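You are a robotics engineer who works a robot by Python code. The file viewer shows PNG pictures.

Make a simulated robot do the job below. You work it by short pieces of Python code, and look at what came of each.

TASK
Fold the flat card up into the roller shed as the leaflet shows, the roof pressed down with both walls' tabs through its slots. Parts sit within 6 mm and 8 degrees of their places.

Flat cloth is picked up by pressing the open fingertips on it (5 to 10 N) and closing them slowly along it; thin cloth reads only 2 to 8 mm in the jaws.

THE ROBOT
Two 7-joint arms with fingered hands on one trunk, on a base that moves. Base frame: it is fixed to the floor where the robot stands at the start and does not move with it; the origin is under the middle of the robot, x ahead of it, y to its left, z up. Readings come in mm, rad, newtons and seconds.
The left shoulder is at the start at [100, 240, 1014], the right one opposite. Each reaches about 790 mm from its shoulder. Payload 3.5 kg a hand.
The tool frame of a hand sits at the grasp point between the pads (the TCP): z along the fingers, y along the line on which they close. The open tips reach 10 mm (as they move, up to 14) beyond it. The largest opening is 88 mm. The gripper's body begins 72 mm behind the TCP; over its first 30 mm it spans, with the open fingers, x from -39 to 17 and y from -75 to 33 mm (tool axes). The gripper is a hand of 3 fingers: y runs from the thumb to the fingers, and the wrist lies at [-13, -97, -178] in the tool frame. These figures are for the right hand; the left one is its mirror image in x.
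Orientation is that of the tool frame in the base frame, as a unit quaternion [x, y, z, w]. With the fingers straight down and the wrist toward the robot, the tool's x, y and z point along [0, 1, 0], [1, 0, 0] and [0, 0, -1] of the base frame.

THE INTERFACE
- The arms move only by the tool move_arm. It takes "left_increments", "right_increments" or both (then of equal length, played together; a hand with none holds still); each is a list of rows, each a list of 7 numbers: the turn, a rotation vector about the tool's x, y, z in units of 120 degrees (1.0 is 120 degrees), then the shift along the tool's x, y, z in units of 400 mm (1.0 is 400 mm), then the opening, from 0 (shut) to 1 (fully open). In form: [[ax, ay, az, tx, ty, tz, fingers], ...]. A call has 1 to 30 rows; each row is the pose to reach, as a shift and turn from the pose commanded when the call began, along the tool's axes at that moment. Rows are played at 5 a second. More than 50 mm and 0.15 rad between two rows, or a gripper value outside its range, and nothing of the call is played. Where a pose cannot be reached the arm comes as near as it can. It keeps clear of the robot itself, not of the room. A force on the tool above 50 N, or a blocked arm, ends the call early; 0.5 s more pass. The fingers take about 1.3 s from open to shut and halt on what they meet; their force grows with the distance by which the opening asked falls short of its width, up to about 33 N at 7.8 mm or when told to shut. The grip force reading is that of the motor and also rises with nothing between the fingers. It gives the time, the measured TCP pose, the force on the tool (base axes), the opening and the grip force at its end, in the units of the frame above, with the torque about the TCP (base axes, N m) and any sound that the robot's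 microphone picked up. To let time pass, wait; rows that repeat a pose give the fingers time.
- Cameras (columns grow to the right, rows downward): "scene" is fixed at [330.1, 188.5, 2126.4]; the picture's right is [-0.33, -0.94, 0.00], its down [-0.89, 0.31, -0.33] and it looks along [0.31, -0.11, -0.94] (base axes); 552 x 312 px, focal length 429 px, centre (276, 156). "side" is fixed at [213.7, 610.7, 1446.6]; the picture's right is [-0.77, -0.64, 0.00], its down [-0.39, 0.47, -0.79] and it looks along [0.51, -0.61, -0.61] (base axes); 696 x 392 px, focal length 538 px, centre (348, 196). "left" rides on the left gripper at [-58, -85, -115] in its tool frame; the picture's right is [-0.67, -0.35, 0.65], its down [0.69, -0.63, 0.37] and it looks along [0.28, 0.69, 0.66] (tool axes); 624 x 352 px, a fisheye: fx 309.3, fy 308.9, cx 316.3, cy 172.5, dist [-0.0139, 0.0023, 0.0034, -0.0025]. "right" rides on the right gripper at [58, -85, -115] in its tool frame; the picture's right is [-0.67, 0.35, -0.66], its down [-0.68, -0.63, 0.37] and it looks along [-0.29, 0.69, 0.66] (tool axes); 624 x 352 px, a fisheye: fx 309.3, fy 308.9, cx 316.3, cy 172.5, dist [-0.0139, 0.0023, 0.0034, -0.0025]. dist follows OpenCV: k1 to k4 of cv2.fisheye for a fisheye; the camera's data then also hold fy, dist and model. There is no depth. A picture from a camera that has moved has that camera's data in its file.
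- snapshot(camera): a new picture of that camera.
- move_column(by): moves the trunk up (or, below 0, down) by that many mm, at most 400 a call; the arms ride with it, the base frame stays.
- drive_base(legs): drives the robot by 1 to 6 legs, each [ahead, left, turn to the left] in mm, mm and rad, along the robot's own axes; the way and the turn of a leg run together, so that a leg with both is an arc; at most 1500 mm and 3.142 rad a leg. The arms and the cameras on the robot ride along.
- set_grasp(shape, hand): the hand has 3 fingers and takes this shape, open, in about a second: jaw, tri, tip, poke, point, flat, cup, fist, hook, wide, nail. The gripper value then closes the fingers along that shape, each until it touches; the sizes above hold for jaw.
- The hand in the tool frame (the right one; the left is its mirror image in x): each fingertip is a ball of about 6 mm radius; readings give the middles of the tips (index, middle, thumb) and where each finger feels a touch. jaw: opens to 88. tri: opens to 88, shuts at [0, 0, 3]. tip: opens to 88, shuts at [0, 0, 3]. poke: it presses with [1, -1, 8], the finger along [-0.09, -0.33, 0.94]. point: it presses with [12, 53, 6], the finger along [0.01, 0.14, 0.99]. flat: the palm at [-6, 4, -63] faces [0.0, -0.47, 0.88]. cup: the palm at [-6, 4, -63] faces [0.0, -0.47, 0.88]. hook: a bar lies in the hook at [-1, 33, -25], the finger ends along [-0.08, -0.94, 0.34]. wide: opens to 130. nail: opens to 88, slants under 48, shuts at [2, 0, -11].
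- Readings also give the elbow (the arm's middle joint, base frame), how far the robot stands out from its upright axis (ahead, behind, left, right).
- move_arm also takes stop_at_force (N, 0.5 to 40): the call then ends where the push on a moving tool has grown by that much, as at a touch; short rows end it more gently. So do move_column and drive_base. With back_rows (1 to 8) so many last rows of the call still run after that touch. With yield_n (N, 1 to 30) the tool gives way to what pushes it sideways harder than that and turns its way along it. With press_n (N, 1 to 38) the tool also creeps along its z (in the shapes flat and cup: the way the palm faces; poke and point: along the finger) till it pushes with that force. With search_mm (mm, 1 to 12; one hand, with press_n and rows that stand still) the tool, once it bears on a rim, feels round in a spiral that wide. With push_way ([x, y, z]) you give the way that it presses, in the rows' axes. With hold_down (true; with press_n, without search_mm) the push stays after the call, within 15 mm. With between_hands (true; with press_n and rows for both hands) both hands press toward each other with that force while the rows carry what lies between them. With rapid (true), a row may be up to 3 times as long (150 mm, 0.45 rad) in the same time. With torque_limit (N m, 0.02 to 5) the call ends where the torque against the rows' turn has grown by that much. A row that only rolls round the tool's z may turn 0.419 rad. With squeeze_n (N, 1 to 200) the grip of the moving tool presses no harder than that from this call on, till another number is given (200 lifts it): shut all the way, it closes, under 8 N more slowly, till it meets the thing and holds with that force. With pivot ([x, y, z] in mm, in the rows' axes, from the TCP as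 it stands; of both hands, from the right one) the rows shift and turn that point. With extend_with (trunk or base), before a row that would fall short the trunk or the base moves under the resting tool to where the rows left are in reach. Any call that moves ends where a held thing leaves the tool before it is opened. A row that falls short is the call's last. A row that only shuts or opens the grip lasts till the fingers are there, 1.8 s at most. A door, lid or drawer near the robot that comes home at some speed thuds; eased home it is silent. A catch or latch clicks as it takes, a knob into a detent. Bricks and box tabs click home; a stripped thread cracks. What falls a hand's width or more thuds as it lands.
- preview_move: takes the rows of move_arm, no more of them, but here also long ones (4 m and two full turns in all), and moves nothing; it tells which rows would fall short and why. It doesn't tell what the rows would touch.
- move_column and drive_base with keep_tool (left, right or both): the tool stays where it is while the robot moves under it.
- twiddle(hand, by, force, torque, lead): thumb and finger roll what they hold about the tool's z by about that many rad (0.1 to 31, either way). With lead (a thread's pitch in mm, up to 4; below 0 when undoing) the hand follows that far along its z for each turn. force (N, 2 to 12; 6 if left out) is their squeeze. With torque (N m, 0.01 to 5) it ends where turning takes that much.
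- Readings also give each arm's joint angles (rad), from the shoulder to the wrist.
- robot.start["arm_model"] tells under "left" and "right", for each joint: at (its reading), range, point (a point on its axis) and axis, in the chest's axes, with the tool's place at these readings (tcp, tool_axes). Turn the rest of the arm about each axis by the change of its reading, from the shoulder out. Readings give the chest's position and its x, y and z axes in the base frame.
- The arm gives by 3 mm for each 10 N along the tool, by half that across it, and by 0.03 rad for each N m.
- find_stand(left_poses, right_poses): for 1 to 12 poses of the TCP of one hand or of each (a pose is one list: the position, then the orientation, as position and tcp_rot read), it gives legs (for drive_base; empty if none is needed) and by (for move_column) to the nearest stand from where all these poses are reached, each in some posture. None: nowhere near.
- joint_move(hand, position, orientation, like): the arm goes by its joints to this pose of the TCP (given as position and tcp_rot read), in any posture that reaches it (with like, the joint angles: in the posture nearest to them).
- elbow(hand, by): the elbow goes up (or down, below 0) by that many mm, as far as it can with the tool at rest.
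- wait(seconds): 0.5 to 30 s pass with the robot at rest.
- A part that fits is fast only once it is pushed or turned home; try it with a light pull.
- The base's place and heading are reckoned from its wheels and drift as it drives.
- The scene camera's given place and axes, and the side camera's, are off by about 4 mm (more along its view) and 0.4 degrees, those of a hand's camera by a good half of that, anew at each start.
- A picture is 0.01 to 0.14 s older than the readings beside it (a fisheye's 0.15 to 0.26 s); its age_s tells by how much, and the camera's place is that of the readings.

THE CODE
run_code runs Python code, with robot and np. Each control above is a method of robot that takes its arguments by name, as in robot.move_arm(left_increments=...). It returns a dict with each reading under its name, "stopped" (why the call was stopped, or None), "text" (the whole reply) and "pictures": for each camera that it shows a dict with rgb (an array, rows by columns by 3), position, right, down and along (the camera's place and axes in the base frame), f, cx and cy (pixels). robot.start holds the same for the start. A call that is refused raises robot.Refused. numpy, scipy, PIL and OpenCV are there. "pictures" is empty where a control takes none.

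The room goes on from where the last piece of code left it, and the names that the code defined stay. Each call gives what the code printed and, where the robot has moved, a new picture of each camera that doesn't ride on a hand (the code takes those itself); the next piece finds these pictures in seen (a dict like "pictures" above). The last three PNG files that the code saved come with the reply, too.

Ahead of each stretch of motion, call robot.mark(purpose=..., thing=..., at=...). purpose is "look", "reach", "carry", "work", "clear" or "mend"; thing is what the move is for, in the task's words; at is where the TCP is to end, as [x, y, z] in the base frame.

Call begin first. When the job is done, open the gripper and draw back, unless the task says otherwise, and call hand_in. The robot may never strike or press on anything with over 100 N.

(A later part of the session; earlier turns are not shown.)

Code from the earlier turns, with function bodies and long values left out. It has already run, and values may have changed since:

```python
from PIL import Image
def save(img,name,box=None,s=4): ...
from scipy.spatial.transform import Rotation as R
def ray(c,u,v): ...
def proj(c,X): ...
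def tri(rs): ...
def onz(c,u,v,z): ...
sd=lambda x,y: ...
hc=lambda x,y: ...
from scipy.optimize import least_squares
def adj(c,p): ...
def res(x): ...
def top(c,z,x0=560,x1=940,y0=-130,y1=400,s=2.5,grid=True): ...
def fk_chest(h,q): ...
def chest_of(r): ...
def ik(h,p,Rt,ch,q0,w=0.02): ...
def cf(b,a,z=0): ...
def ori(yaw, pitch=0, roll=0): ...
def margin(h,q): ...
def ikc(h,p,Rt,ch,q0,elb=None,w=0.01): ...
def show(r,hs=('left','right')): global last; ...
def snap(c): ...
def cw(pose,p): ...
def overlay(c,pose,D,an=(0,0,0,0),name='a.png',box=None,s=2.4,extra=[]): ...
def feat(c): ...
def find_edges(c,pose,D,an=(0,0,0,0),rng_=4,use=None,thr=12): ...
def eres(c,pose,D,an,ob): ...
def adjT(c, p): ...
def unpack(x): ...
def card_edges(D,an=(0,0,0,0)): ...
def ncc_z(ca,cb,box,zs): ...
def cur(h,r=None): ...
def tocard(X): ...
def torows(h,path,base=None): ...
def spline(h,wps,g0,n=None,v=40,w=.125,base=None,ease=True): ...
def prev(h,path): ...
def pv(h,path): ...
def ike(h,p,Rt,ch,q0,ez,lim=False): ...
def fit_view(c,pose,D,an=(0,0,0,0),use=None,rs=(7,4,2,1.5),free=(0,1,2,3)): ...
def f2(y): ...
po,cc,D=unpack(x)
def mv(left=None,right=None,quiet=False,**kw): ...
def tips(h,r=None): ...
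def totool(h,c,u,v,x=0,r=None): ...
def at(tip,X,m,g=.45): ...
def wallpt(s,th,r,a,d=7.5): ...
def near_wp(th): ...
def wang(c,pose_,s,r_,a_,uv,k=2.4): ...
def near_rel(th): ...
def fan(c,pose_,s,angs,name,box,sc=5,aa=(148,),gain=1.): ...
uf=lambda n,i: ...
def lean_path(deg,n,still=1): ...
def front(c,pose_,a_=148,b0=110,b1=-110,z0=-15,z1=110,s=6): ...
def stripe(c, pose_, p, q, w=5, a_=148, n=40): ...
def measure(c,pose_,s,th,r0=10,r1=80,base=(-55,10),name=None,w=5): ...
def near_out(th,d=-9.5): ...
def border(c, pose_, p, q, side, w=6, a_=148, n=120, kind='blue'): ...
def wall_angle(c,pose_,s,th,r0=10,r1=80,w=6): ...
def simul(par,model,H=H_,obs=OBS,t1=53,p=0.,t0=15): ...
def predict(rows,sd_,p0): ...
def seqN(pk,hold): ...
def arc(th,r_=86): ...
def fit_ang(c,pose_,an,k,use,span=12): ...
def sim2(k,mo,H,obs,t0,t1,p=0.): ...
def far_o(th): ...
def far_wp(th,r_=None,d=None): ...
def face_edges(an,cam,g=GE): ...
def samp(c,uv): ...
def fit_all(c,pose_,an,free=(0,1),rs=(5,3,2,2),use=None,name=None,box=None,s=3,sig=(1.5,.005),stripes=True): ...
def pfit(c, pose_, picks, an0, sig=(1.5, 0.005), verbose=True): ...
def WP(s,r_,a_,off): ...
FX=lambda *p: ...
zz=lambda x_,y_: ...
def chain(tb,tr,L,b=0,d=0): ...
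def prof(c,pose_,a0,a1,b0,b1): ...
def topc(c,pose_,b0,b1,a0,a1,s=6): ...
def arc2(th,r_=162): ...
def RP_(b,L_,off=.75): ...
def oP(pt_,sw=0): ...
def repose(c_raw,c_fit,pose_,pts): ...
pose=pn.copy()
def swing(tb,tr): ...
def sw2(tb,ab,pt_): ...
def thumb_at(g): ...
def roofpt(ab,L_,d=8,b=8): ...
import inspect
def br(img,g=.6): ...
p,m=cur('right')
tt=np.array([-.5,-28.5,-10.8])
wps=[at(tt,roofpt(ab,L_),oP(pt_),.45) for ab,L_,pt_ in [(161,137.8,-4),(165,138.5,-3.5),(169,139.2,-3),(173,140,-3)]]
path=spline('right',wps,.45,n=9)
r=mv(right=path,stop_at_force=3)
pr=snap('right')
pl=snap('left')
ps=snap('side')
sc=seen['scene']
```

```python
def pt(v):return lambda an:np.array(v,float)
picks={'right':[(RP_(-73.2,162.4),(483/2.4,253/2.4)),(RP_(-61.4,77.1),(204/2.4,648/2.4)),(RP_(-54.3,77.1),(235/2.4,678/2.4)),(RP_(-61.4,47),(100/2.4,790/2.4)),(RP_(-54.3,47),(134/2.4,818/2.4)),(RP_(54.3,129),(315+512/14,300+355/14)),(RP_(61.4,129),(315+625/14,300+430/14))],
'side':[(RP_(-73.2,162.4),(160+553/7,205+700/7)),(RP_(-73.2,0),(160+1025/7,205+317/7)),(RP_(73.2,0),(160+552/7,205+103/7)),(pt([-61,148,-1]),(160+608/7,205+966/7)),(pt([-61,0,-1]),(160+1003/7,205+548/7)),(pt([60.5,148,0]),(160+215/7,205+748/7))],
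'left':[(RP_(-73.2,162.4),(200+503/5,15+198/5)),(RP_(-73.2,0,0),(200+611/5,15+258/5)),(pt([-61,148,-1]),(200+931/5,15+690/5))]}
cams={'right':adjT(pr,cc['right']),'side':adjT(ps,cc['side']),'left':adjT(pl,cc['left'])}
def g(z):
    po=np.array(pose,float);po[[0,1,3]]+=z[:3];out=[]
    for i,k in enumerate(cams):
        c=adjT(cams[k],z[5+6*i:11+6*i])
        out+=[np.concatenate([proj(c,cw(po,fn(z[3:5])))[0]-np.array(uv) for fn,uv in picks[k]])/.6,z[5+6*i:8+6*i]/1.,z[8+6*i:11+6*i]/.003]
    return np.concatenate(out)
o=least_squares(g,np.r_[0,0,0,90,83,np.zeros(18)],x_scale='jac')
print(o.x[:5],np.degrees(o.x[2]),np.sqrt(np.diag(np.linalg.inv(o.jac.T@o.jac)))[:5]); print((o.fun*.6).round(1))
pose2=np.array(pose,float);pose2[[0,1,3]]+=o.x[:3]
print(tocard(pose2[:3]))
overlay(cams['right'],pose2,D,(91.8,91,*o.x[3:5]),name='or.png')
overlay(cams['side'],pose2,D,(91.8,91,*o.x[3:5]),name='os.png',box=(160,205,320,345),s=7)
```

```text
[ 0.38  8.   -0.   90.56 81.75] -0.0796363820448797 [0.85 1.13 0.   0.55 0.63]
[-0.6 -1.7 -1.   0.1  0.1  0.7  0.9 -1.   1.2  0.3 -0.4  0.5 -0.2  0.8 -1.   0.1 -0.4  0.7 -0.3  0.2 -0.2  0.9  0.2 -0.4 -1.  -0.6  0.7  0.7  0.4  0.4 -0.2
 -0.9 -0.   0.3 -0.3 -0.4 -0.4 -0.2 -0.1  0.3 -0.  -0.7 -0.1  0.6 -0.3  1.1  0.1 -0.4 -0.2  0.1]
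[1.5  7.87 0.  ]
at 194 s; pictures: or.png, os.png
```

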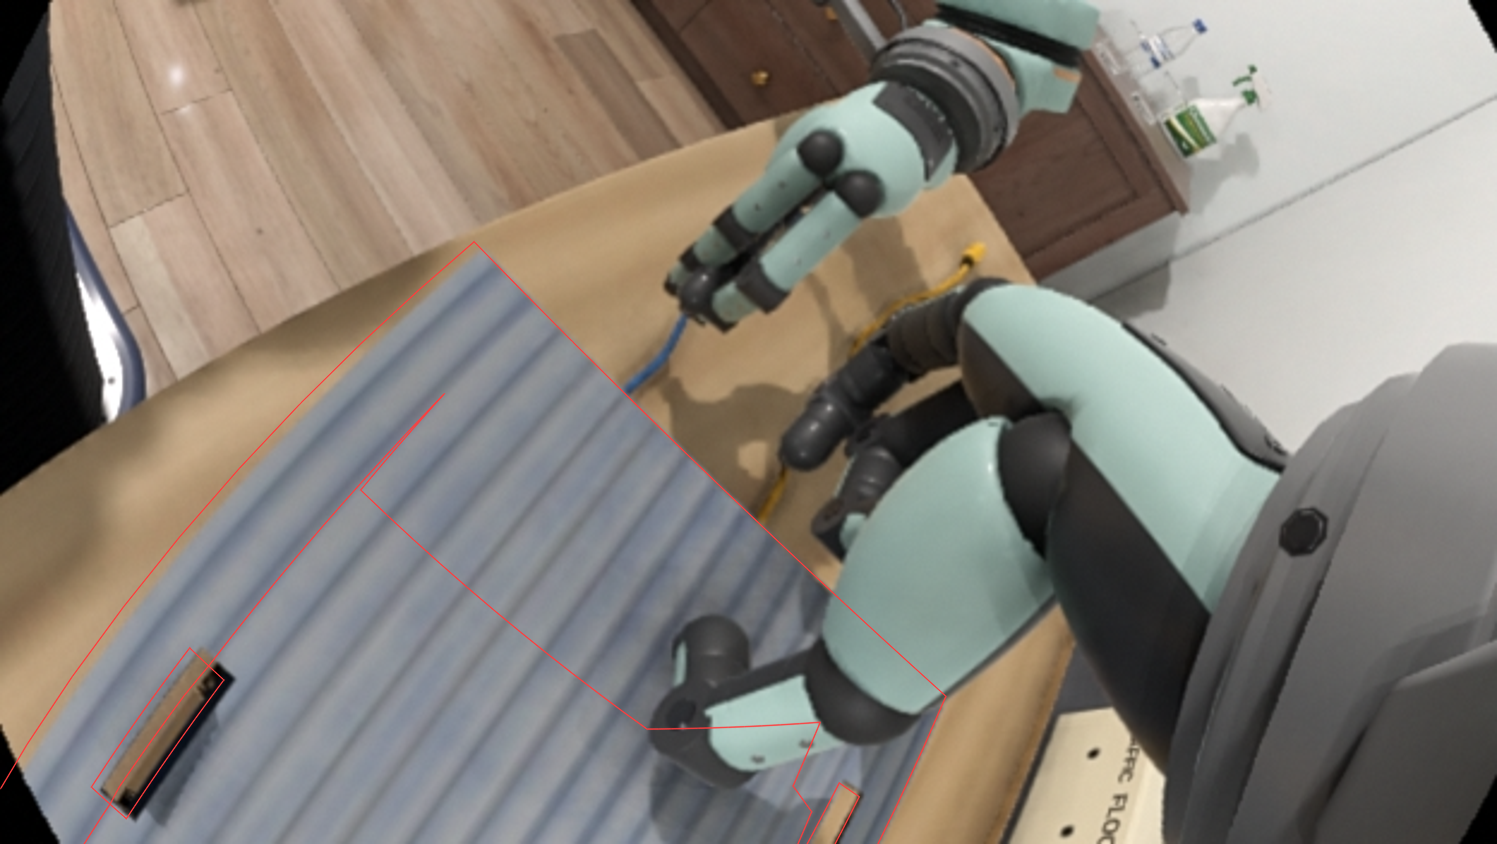

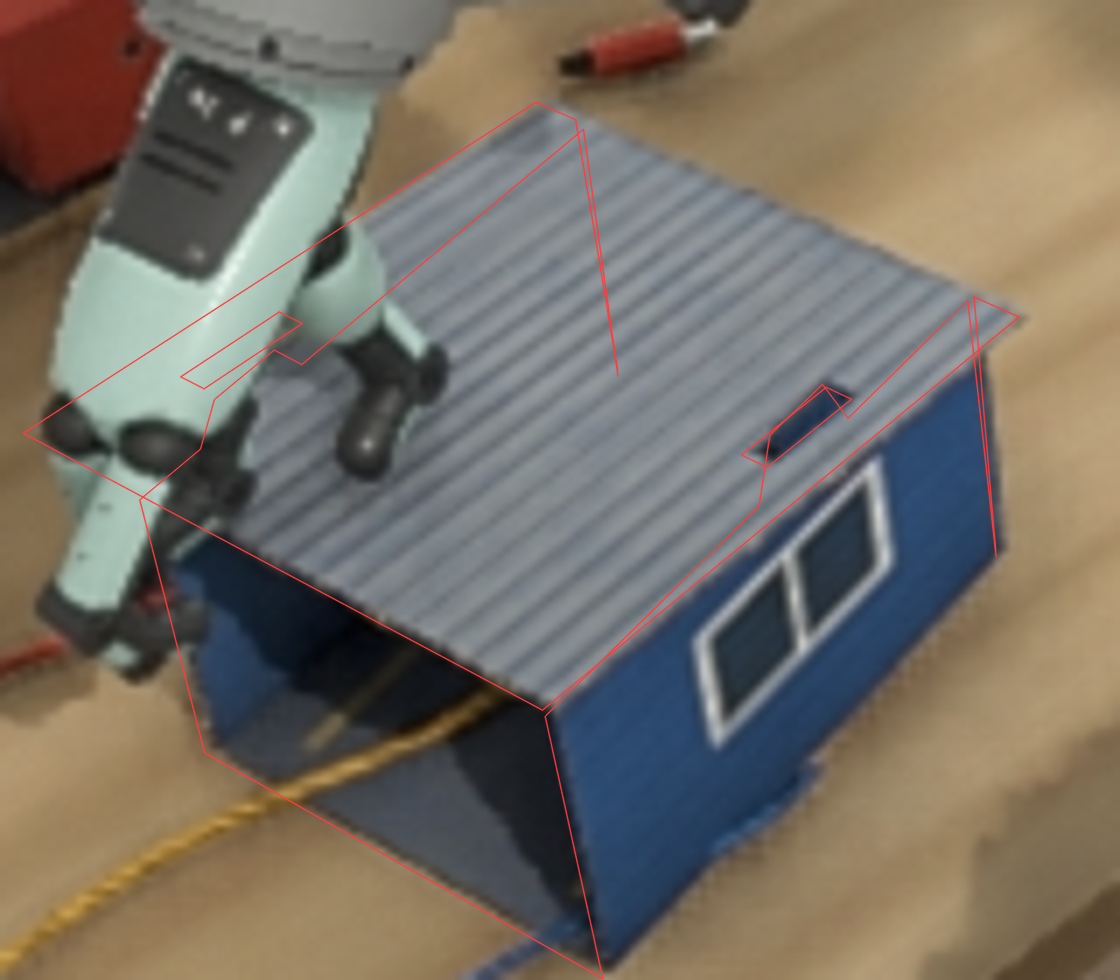

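```python
wps=[at(tt,cf(7.5,139.4,104),oP(-3),.45),at(tt,cf(7.5,140,92),oP(-3),.45)]
path=spline('right',wps,.45,n=12)
robot.mark(purpose='work',thing='roof',at=[float(x) for x in path[-1][0]])
r=mv(right=path,stop_at_force=4)
print(r['text'])
print(tips('right'))
pr=snap('right'); pl=snap('left'); ps=snap('side')
save(pr['rgb'],'r.png',None,2)
save(br(pl['rgb']),'l.png',(200,15,400,215),5)
save(br(ps['rgb'],.8),'s.png',(160,205,320,345),7)
```

```text
t 197.2 stopped stopped in row 12 (right hand): the force on the tool changed by as much as was asked; the commanded pose now lies on the row's line, as far along as the tool got
  left [685.  433.5 798.9] F [-0.2  0.1  0.3] T [0.01 0.02 0.02] w 0.1 33.0 q [ 0.35  1.15  0.    1.81  2.63 -1.43 -0.84] elb [391. 669. 885.]
  right [733.6 331.2 841.6] F [0.1 0.6 2.7] T [-0.03 -0.03  0.03] w 42.2 0.1 q [ 1.65  0.18 -0.88  1.21  1.89 -1.58 -0.02] elb [631.  -4. 958.]
t: 197.2
left_position: [685.0, 433.5, 798.9]
left_tcp_rot: [0.964, 0.069, 0.013, 0.255]
left_wrist_force: [-0.2, 0.1, 0.3]
left_wrist_torque: [0.01, 0.02, 0.02]
left_grip_width: 0.1
left_grip_force: 33.0
left_shape: jaw
left_fingertips: [[-4.2, -9.7, -2.3], [8.5, -7.6, -3.3], [2.4, 17.4, -7.5]]
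left_joint angles: [0.346, 1.148, 0.0, 1.808, 2.632, -1.429, -0.841]
left_elbow: [391.1, 669.4, 885.4]
right_position: [733.6, 331.2, 841.6]
right_tcp_rot: [-0.07, 0.997, -0.027, 0.004]
right_wrist_force: [0.1, 0.6, 2.7]
right_wrist_torque: [-0.03, -0.03, 0.03]
right_grip_width: 42.2
right_grip_force: 0.1
right_shape: nail
right_fingertips: [[0.8, 25.7, -11.1], [-6.6, -2.8, -38.5], [-0.5, -29.0, -10.8]]
right_touch: [-, -, [-3.2, -25.1, -4.4]]
right_joint angles: [1.646, 0.18, -0.878, 1.206, 1.887, -1.58, -0.017]
right_elbow: [631.1, -4.4, 958.2]
right joints allow a turn about the tool's z of: [2.094, -0.698]
trunk travel left (down, up): [-113.0, 341.0]
robot x, y, heading: [223.8, 162.8, -0.01]
stands out: [587.0, 256.0, 582.0, 305.0]
chest position: [288.4, 164.0, 1024.1]
chest axes: [[0.9523, -0.0069, -0.3051], [0.0067, 1.0, -0.0019], [0.3051, -0.0002, 0.9523]]
stopped in row 12 (right hand): the force on the tool changed by as much as was asked; the commanded pose now lies on the row's line, as far along as the tool got
[[  7.19 192.37  89.99]
 [ 14.43 165.4  118.93]
 [  8.41 137.73  92.68]]
at 197 s; pictures: scene, side, r.png, l.png, s.png
```

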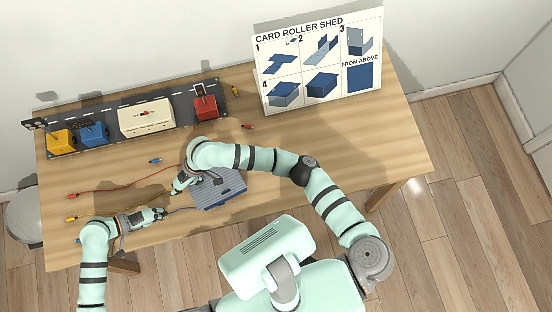

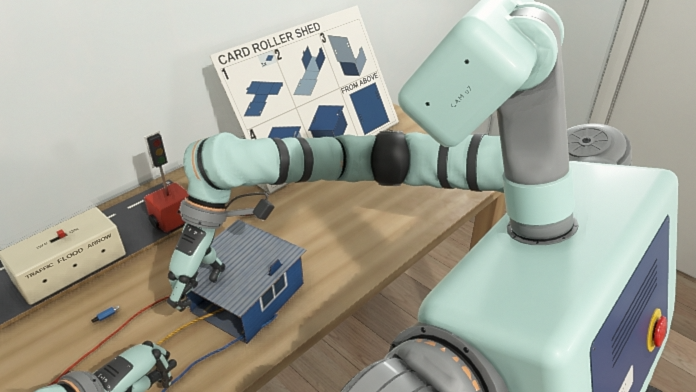

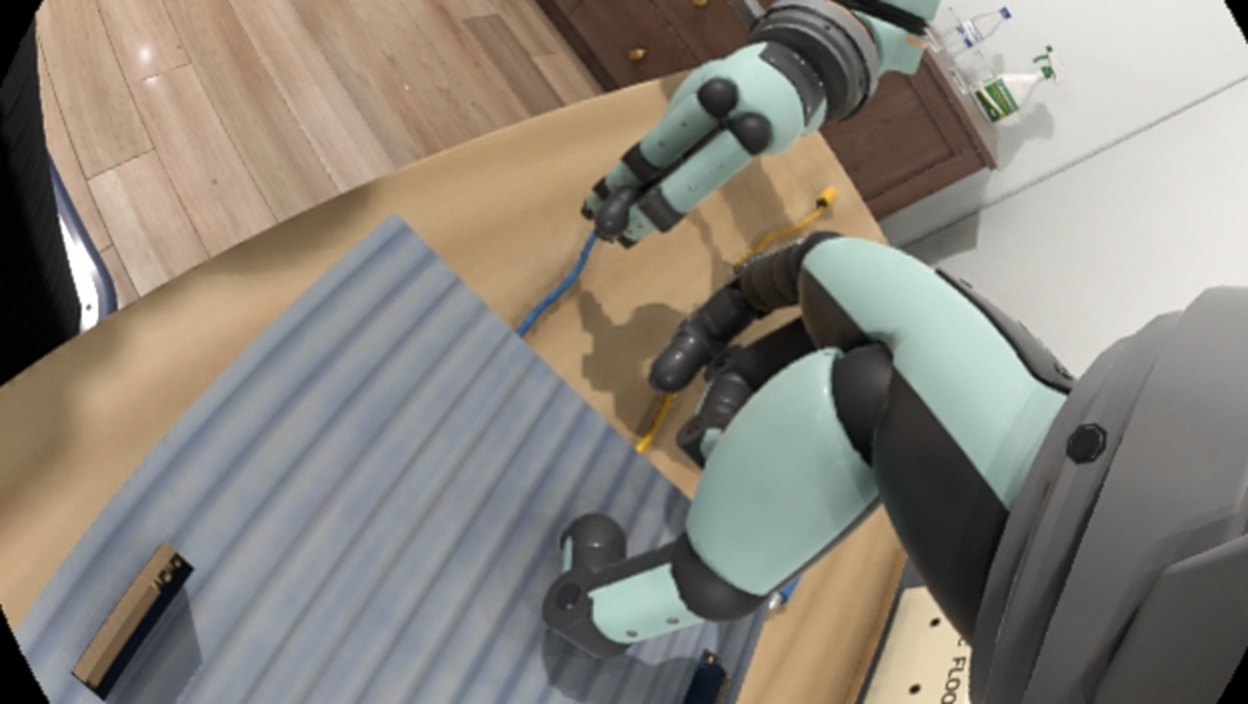

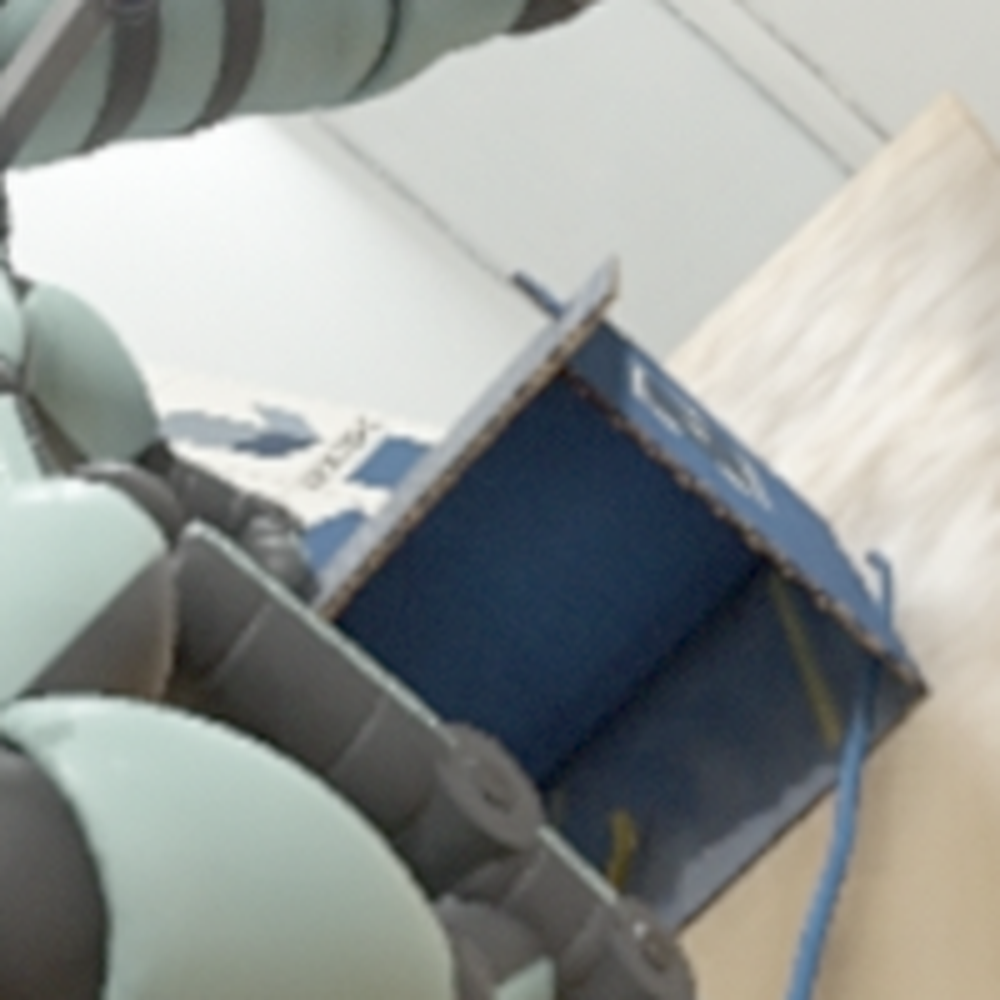

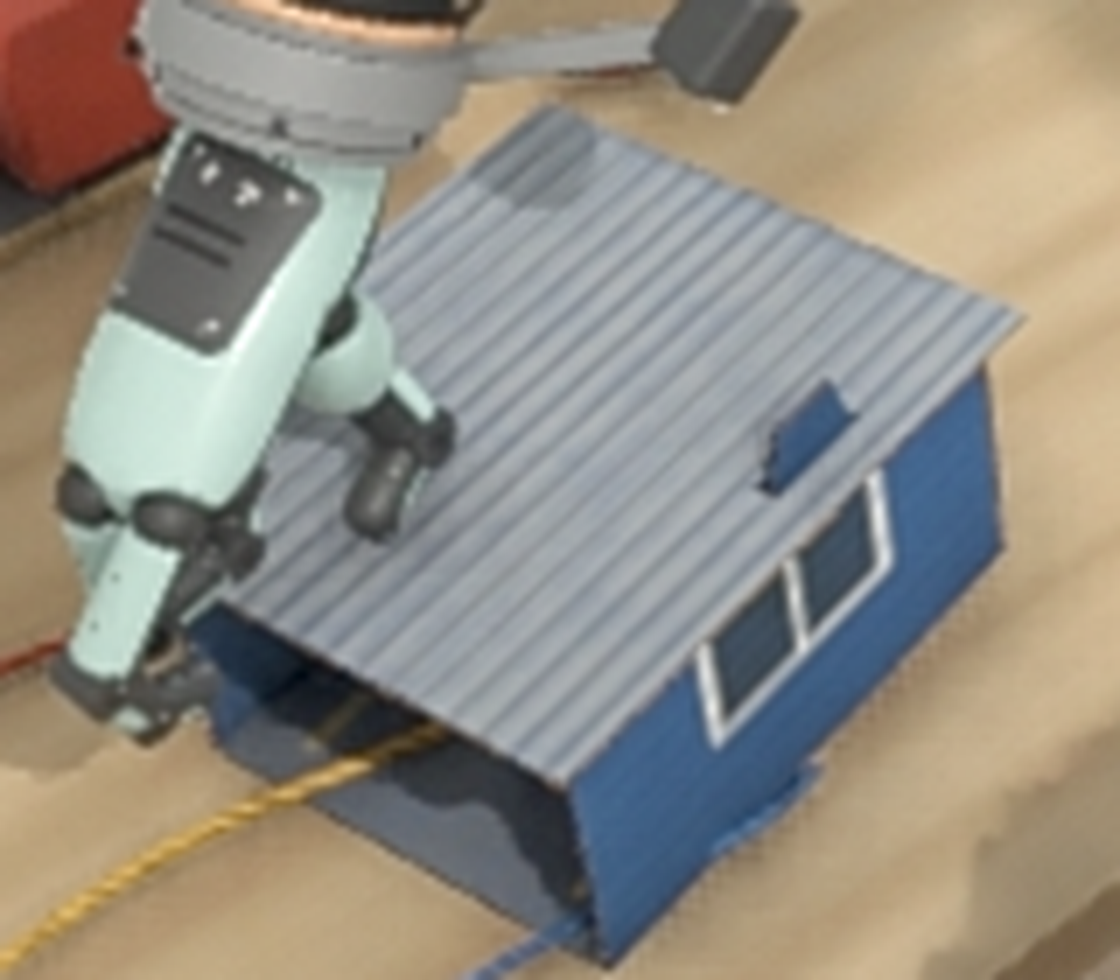

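```python
p,m=cur('right')
robot.mark(purpose='work',thing='roof',at=[float(p[0]),float(p[1]),float(p[2]-2)])
r=mv(right=[(p,m,.45)]*8,press_n=10,push_way=list(map(float,m.T@[0,0,-1.])))
print(r['text'])
print(r.keys())
print(tips('right'))
pr=snap('right'); pl=snap('left'); ps=snap('side')
save(br(pr['rgb'],.6),'r.png',(315,300,385,352),14)
save(br(pl['rgb']),'l.png',(250,50,350,150),10)
save(br(ps['rgb'],.8),'s.png',(160,205,320,345),7)
```

```text
t 199.2 stopped None
  left [684.6 433.4 799. ] F [-0.4 -0.1  0. ] T [ 0.02 -0.02  0.01] w 0.1 33.0 q [ 0.35  1.15 -0.    1.8   2.63 -1.43 -0.84] elb [391. 669. 885.]
  right [733.5 331.6 841.2] F [0.2 0.3 9.5] T [-0.2  -0.05  0.04] w 42.2 0.1 q [ 1.65  0.18 -0.88  1.2   1.89 -1.58 -0.02] elb [634.  -4. 960.]
t: 199.2
left_position: [684.6, 433.4, 799.0]
left_tcp_rot: [0.964, 0.069, 0.013, 0.255]
left_wrist_force: [-0.4, -0.1, 0.0]
left_mean force: [0.21, 0.0, -0.17]
left_wrist_torque: [0.02, -0.02, 0.01]
left_grip_width: 0.1
left_grip_force: 33.0
left_shape: jaw
left_fingertips: [[-4.2, -9.7, -2.3], [8.5, -7.6, -3.3], [2.4, 17.4, -7.5]]
left_joint angles: [0.347, 1.147, -0.003, 1.805, 2.632, -1.429, -0.841]
left_elbow: [391.1, 669.4, 885.4]
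right_position: [733.5, 331.6, 841.2]
right_tcp_rot: [-0.07, 0.997, -0.03, 0.004]
right_wrist_force: [0.2, 0.3, 9.5]
right_mean force: [0.33, -0.62, 8.98]
right_wrist_torque: [-0.2, -0.05, 0.04]
right_grip_width: 42.2
right_grip_force: 0.1
right_shape: nail
right_fingertips: [[0.8, 25.7, -11.1], [-6.6, -2.8, -38.5], [-0.5, -29.0, -10.8]]
right_touch: [-, -, [-1.9, -25.7, -3.2]]
right_joint angles: [1.649, 0.176, -0.88, 1.197, 1.887, -1.581, -0.021]
right_elbow: [633.8, -4.1, 960.3]
right joints allow a turn about the tool's z of: [2.094, -0.698]
trunk travel left (down, up): [-113.0, 341.0]
robot x, y, heading: [223.8, 162.8, -0.01]
stands out: [587.0, 256.0, 581.0, 306.0]
chest position: [287.5, 163.8, 1024.6]
chest axes: [[0.9526, -0.0068, -0.304], [0.0066, 1.0, -0.0016], [0.304, -0.0005, 0.9527]]
dict_keys(['stopped', 'text', 't', 'left_position', 'left_tcp_rot', 'left_wrist_force', 'left_mean force', 'left_wrist_torque', 'left_grip_width', 'left_grip_force', 'left_shape', 'left_fingertips', 'left_joint angles', 'left_elbow', 'right_position', 'right_tcp_rot', 'right_wrist_force', 'right_mean force', 'right_wrist_torque', 'right_grip_width', 'right_grip_force', 'right_shape', 'right_fingertips', 'right_touch', 'right_joint angles', 'right_elbow', "right joints allow a turn about the tool's z of", 'trunk travel left (down, up)', 'robot x, y, heading', 'stands out', 'chest position', 'chest axes', 'pictures'])
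[[  7.15 192.84  89.44]
 [ 14.41 166.04 118.53]
 [  8.38 138.22  92.44]]
at 199 s; pictures: scene, side, r.png, l.png, s.png
```

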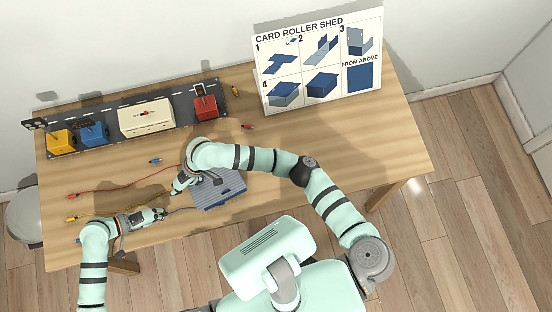

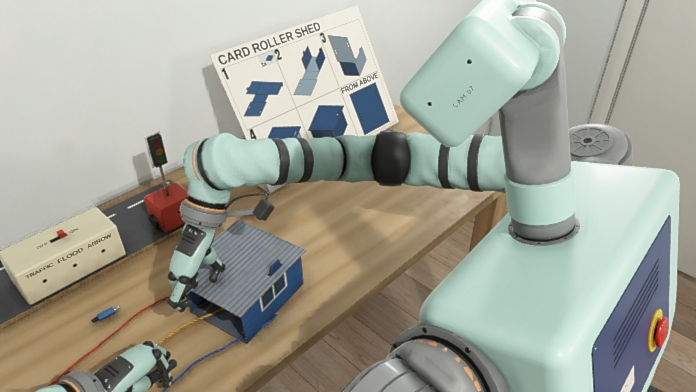

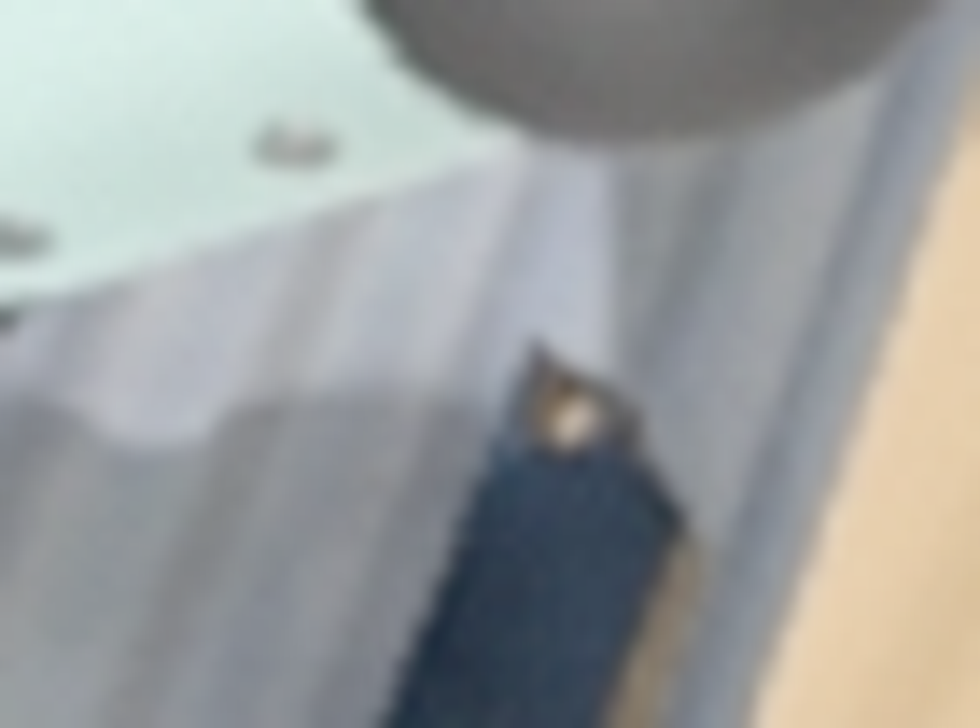

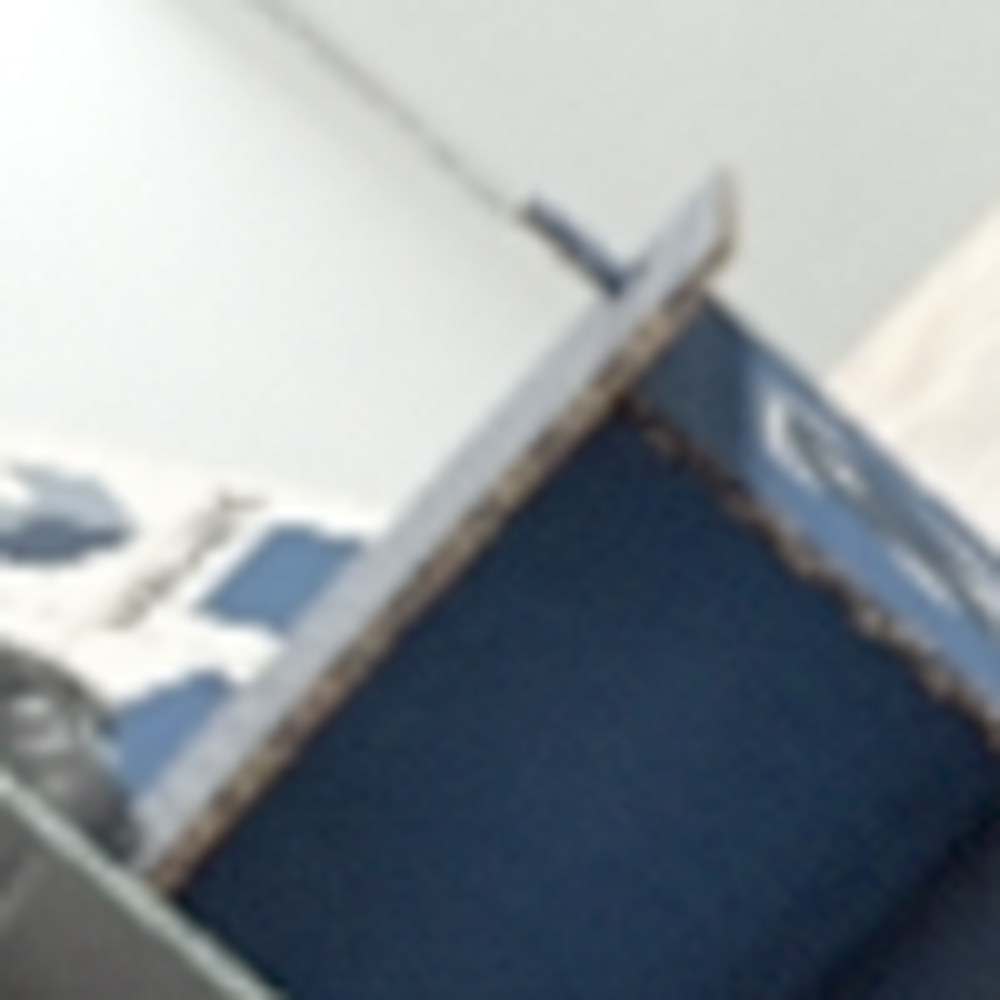

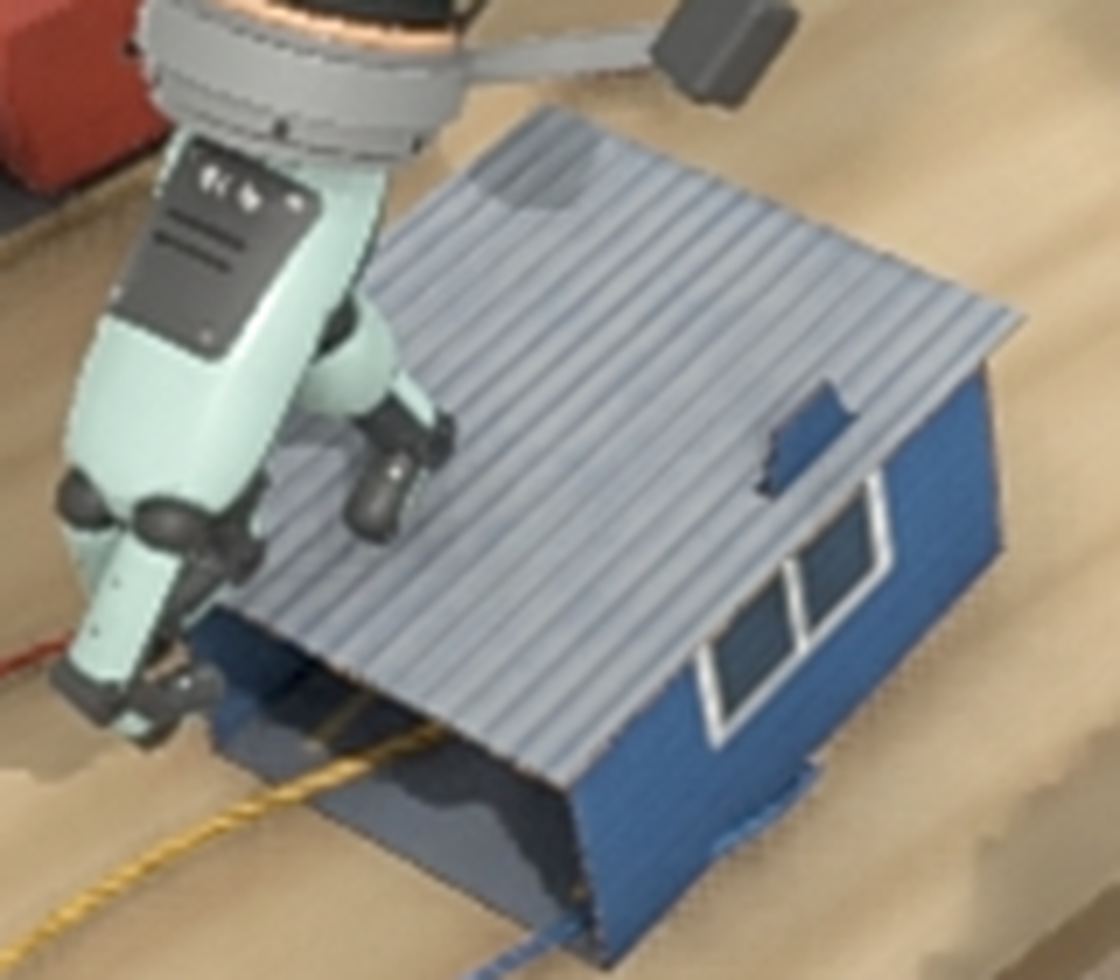

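```python
pl_pressed=pl; ps_pressed=ps
p,m=cur('right')
path=spline('right',[(p+np.array([0,0,12.]),m,.45),(p+np.array([0,0,45.]),m,.55)],.45,n=6)
robot.mark(purpose='clear',thing='roof',at=[float(x) for x in path[-1][0]])
r=mv(right=path)
print(r['text'][-300:], [k for k in r.keys() if 'sound' in k or 'hear' in k])
pr=snap('right'); pl=snap('left'); ps=snap('side')
save(pr['rgb'],'r.png',None,2)
save(br(pl['rgb']),'l.png',(250,50,350,150),10)
save(br(ps['rgb'],.8),'s.png',(160,205,320,345),7)
```

```text
t 200.6 stopped None
  left [685.  433.5 799. ] F [-1.  -0.4 -0.1] T [ 0.01 -0.01  0.04] w 0.1 33.0 q [ 0.35  1.15  0.    1.81  2.63 -1.43 -0.84] elb [391. 669. 885.]
  right [733.8 331.9 883.7] F [-0.1  0.2  0.3] T [-0.01 -0.04  0.  ] w 48.1 0.1 q [ 1.73  0.2  -0.85  1.2   1.97 -1.64  0.03] elb [635.  -4. 987.]
rn about the tool's z of: [1.92, -0.698]
trunk travel left (down, up): [-113.0, 341.0]
robot x, y, heading: [223.8, 162.8, -0.01]
stands out: [588.0, 256.0, 582.0, 305.0]
chest position: [288.6, 164.4, 1024.7]
chest axes: [[0.9523, -0.007, -0.3052], [0.0067, 1.0, -0.0019], [0.3052, -0.0002, 0.9523]] []
at 201 s; pictures: scene, side, r.png, l.png, s.png
```

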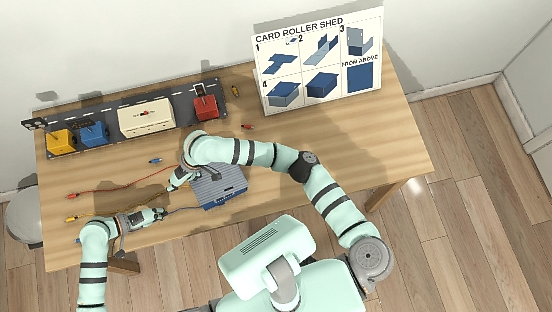

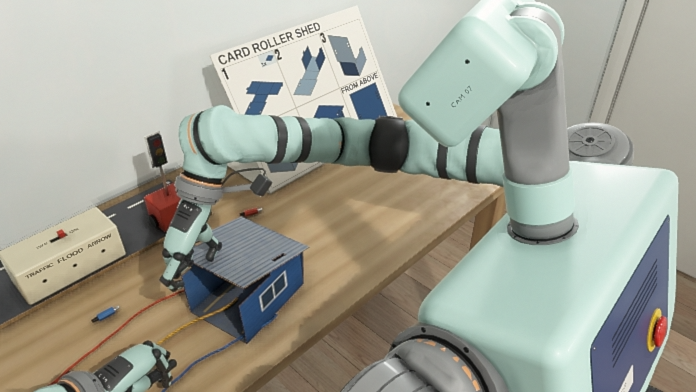

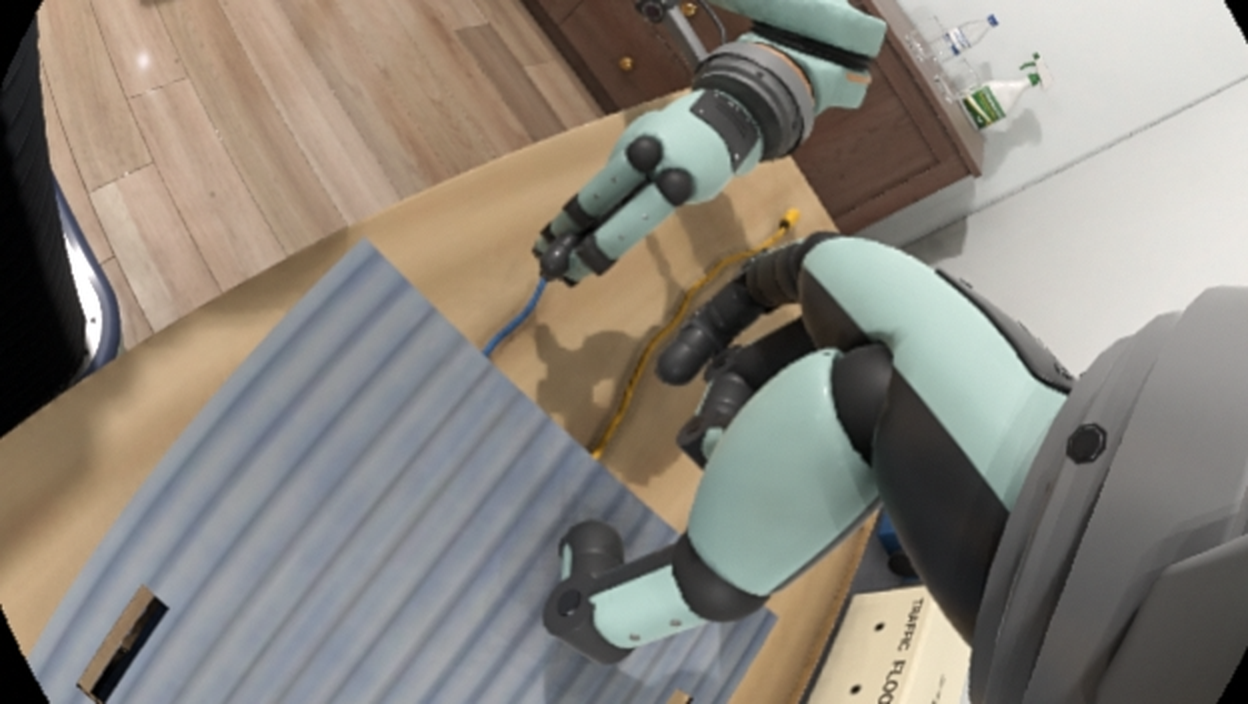

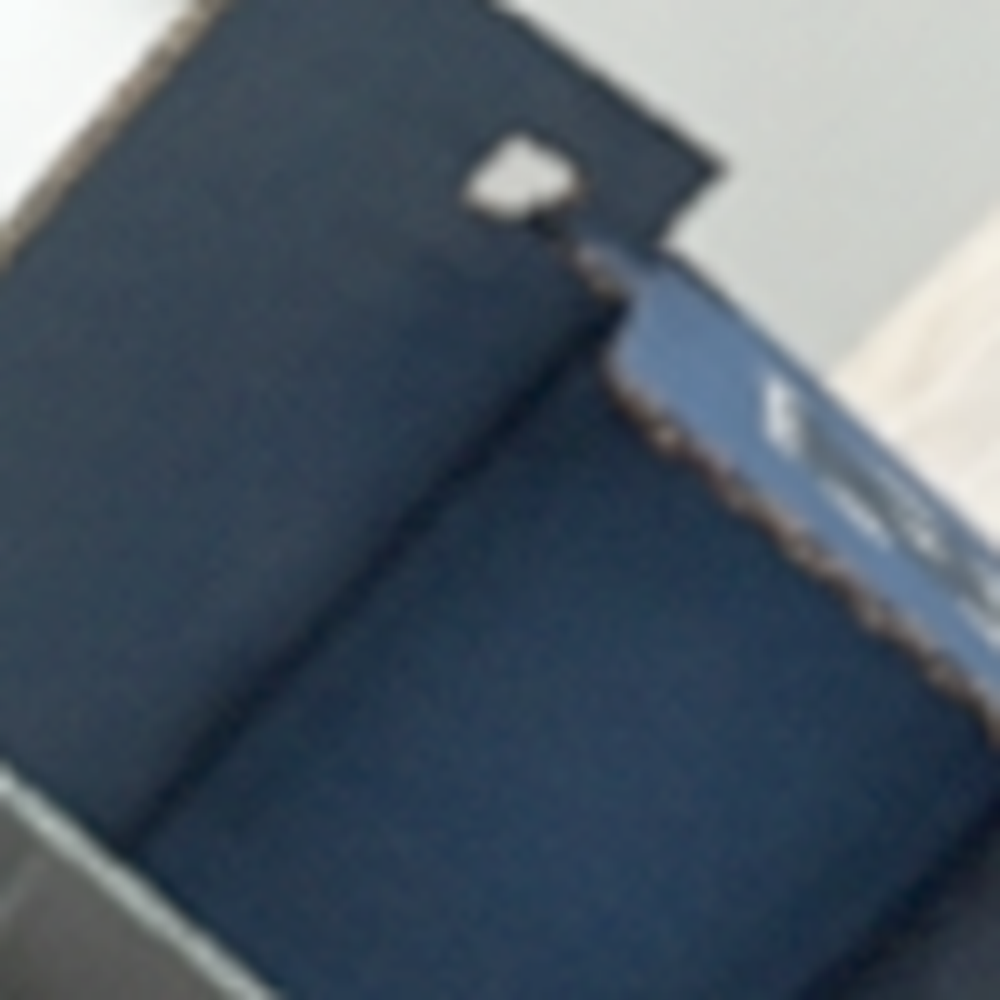

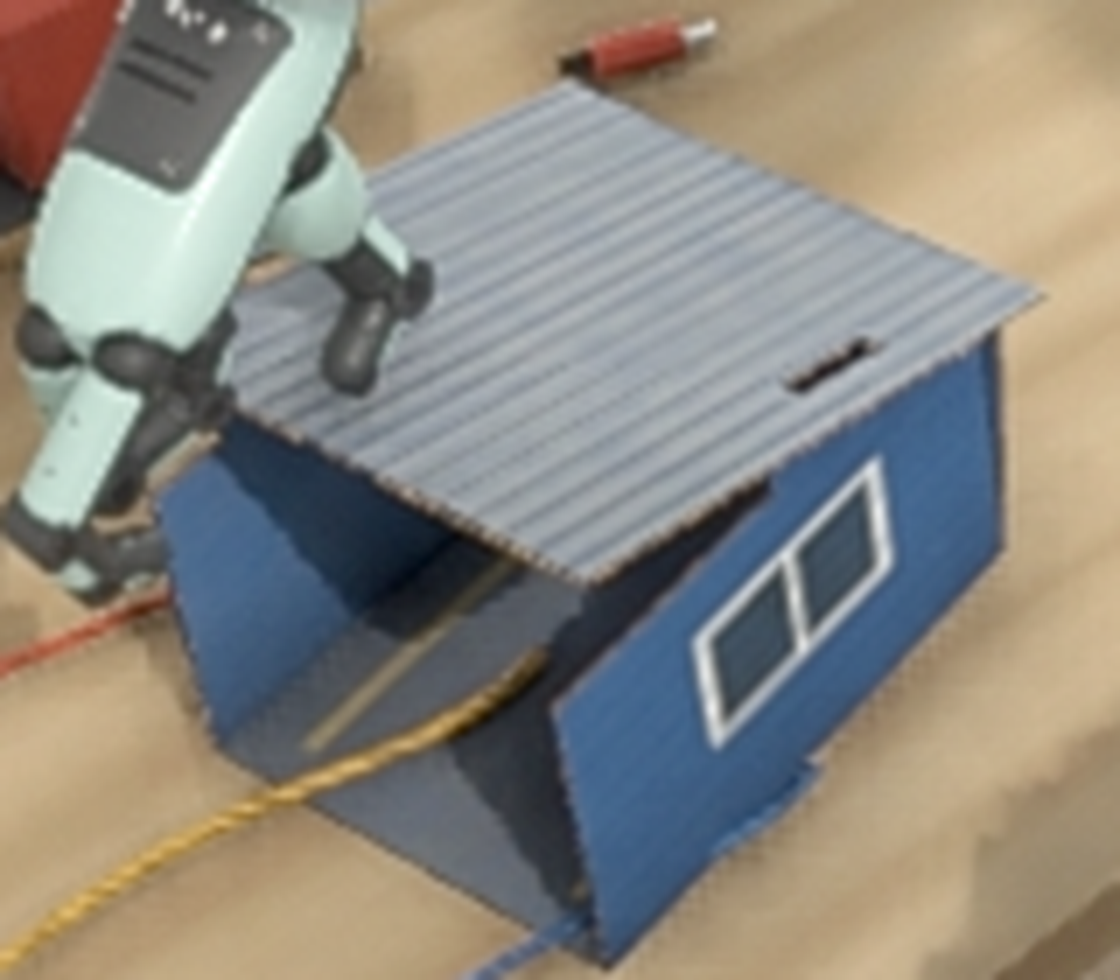

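```python
def ispic(v):return isinstance(v,dict) and 'rgb' in v
pics={}
for k,v in list(globals().items()):
    if k in('pics',):continue
    if ispic(v):pics[k]=v
    elif isinstance(v,dict):
        for k2,v2 in v.items():
            if ispic(v2):pics[f'{k}.{k2}']=v2
            elif k2=='pictures':
                for k3,v3 in v2.items():pics[f'{k}.pictures.{k3}']=v3
    elif isinstance(v,(list,tuple)):
        for i,v2 in enumerate(v):
            if ispic(v2):pics[f'{k}[{i}]']=v2
seen_ids=set();U={}
for k,v in pics.items():
    if id(v['rgb']) in seen_ids:continue
    seen_ids.add(id(v['rgb']));U[k]=v
print(len(U))
from PIL import ImageDraw
keys=[k for k in U if U[k]['rgb'].shape[1]==624]
print(keys, [k for k in U if k not in keys])
W_,H_=312,176
for pg in range(0,min(len(keys),60),30):
    sheet=Image.new('RGB',(W_*5,H_*6))
    for i,k in enumerate(keys[pg:pg+30]):
        im=Image.fromarray(U[k]['rgb']).resize((W_,H_));ImageDraw.Draw(im).text((3,3),k,fill=(255,0,0));sheet.paste(im,(W_*(i%5),H_*(i//5)))
    sheet.save(f'sheet{pg}.png')
import os;print(os.listdir('.'))
```

```text
83
['P.right', 'P.left', 'cams.right', 'cams.left', 'c', 'pl', 'L1', 'R1', 'R2', 'R2b', '_', 'L3', 'R3', 'R4', 'R5', 'L5', 'R6', 'L6', 'R7', 'L7', 'L8', 'R8', 'L9', 'R9', 'L10', 'R10', 'L11', 'R11', 'L12', 'R12', 'L13', 'R13', 'L14', 'R14', 'L15', 'R15', 'L16', 'L17', 'L18', 'L19', 'L20', 'L21', 'L22', 'pr', 'L23', 'L24', 'L25', 'L26', 'R27', 'L27', 'R28', 'R29', 'R30', 'R31', 'R32', 'R33', 'L33', 'R34', 'L34', 'R35', 'R36', 'R37', 'R38', 'R39', 'R40', 'R41', 'R43', 'R44', 'R45', 'R46', 'R47', 'L47', 'pl_pressed'] ['seen.scene', 'seen.side', 'P.scene', 'P.side', 'sc', 'cams.side', 'Sd', 'cs_', 'ps', 'ps_pressed']
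['sheet0.png', 'now.json', 'or.png', '.link', 'r.png', 'ol.png', '.new', 'a.png', 'os.png', '.mark', 'c.png', 's.png', 'sc.png', 'sheet30.png', '.shown', 'l.png', 'printed.txt', 'pics', 'b.png']
at 201 s; pictures: sheet0.png, sheet30.png
```

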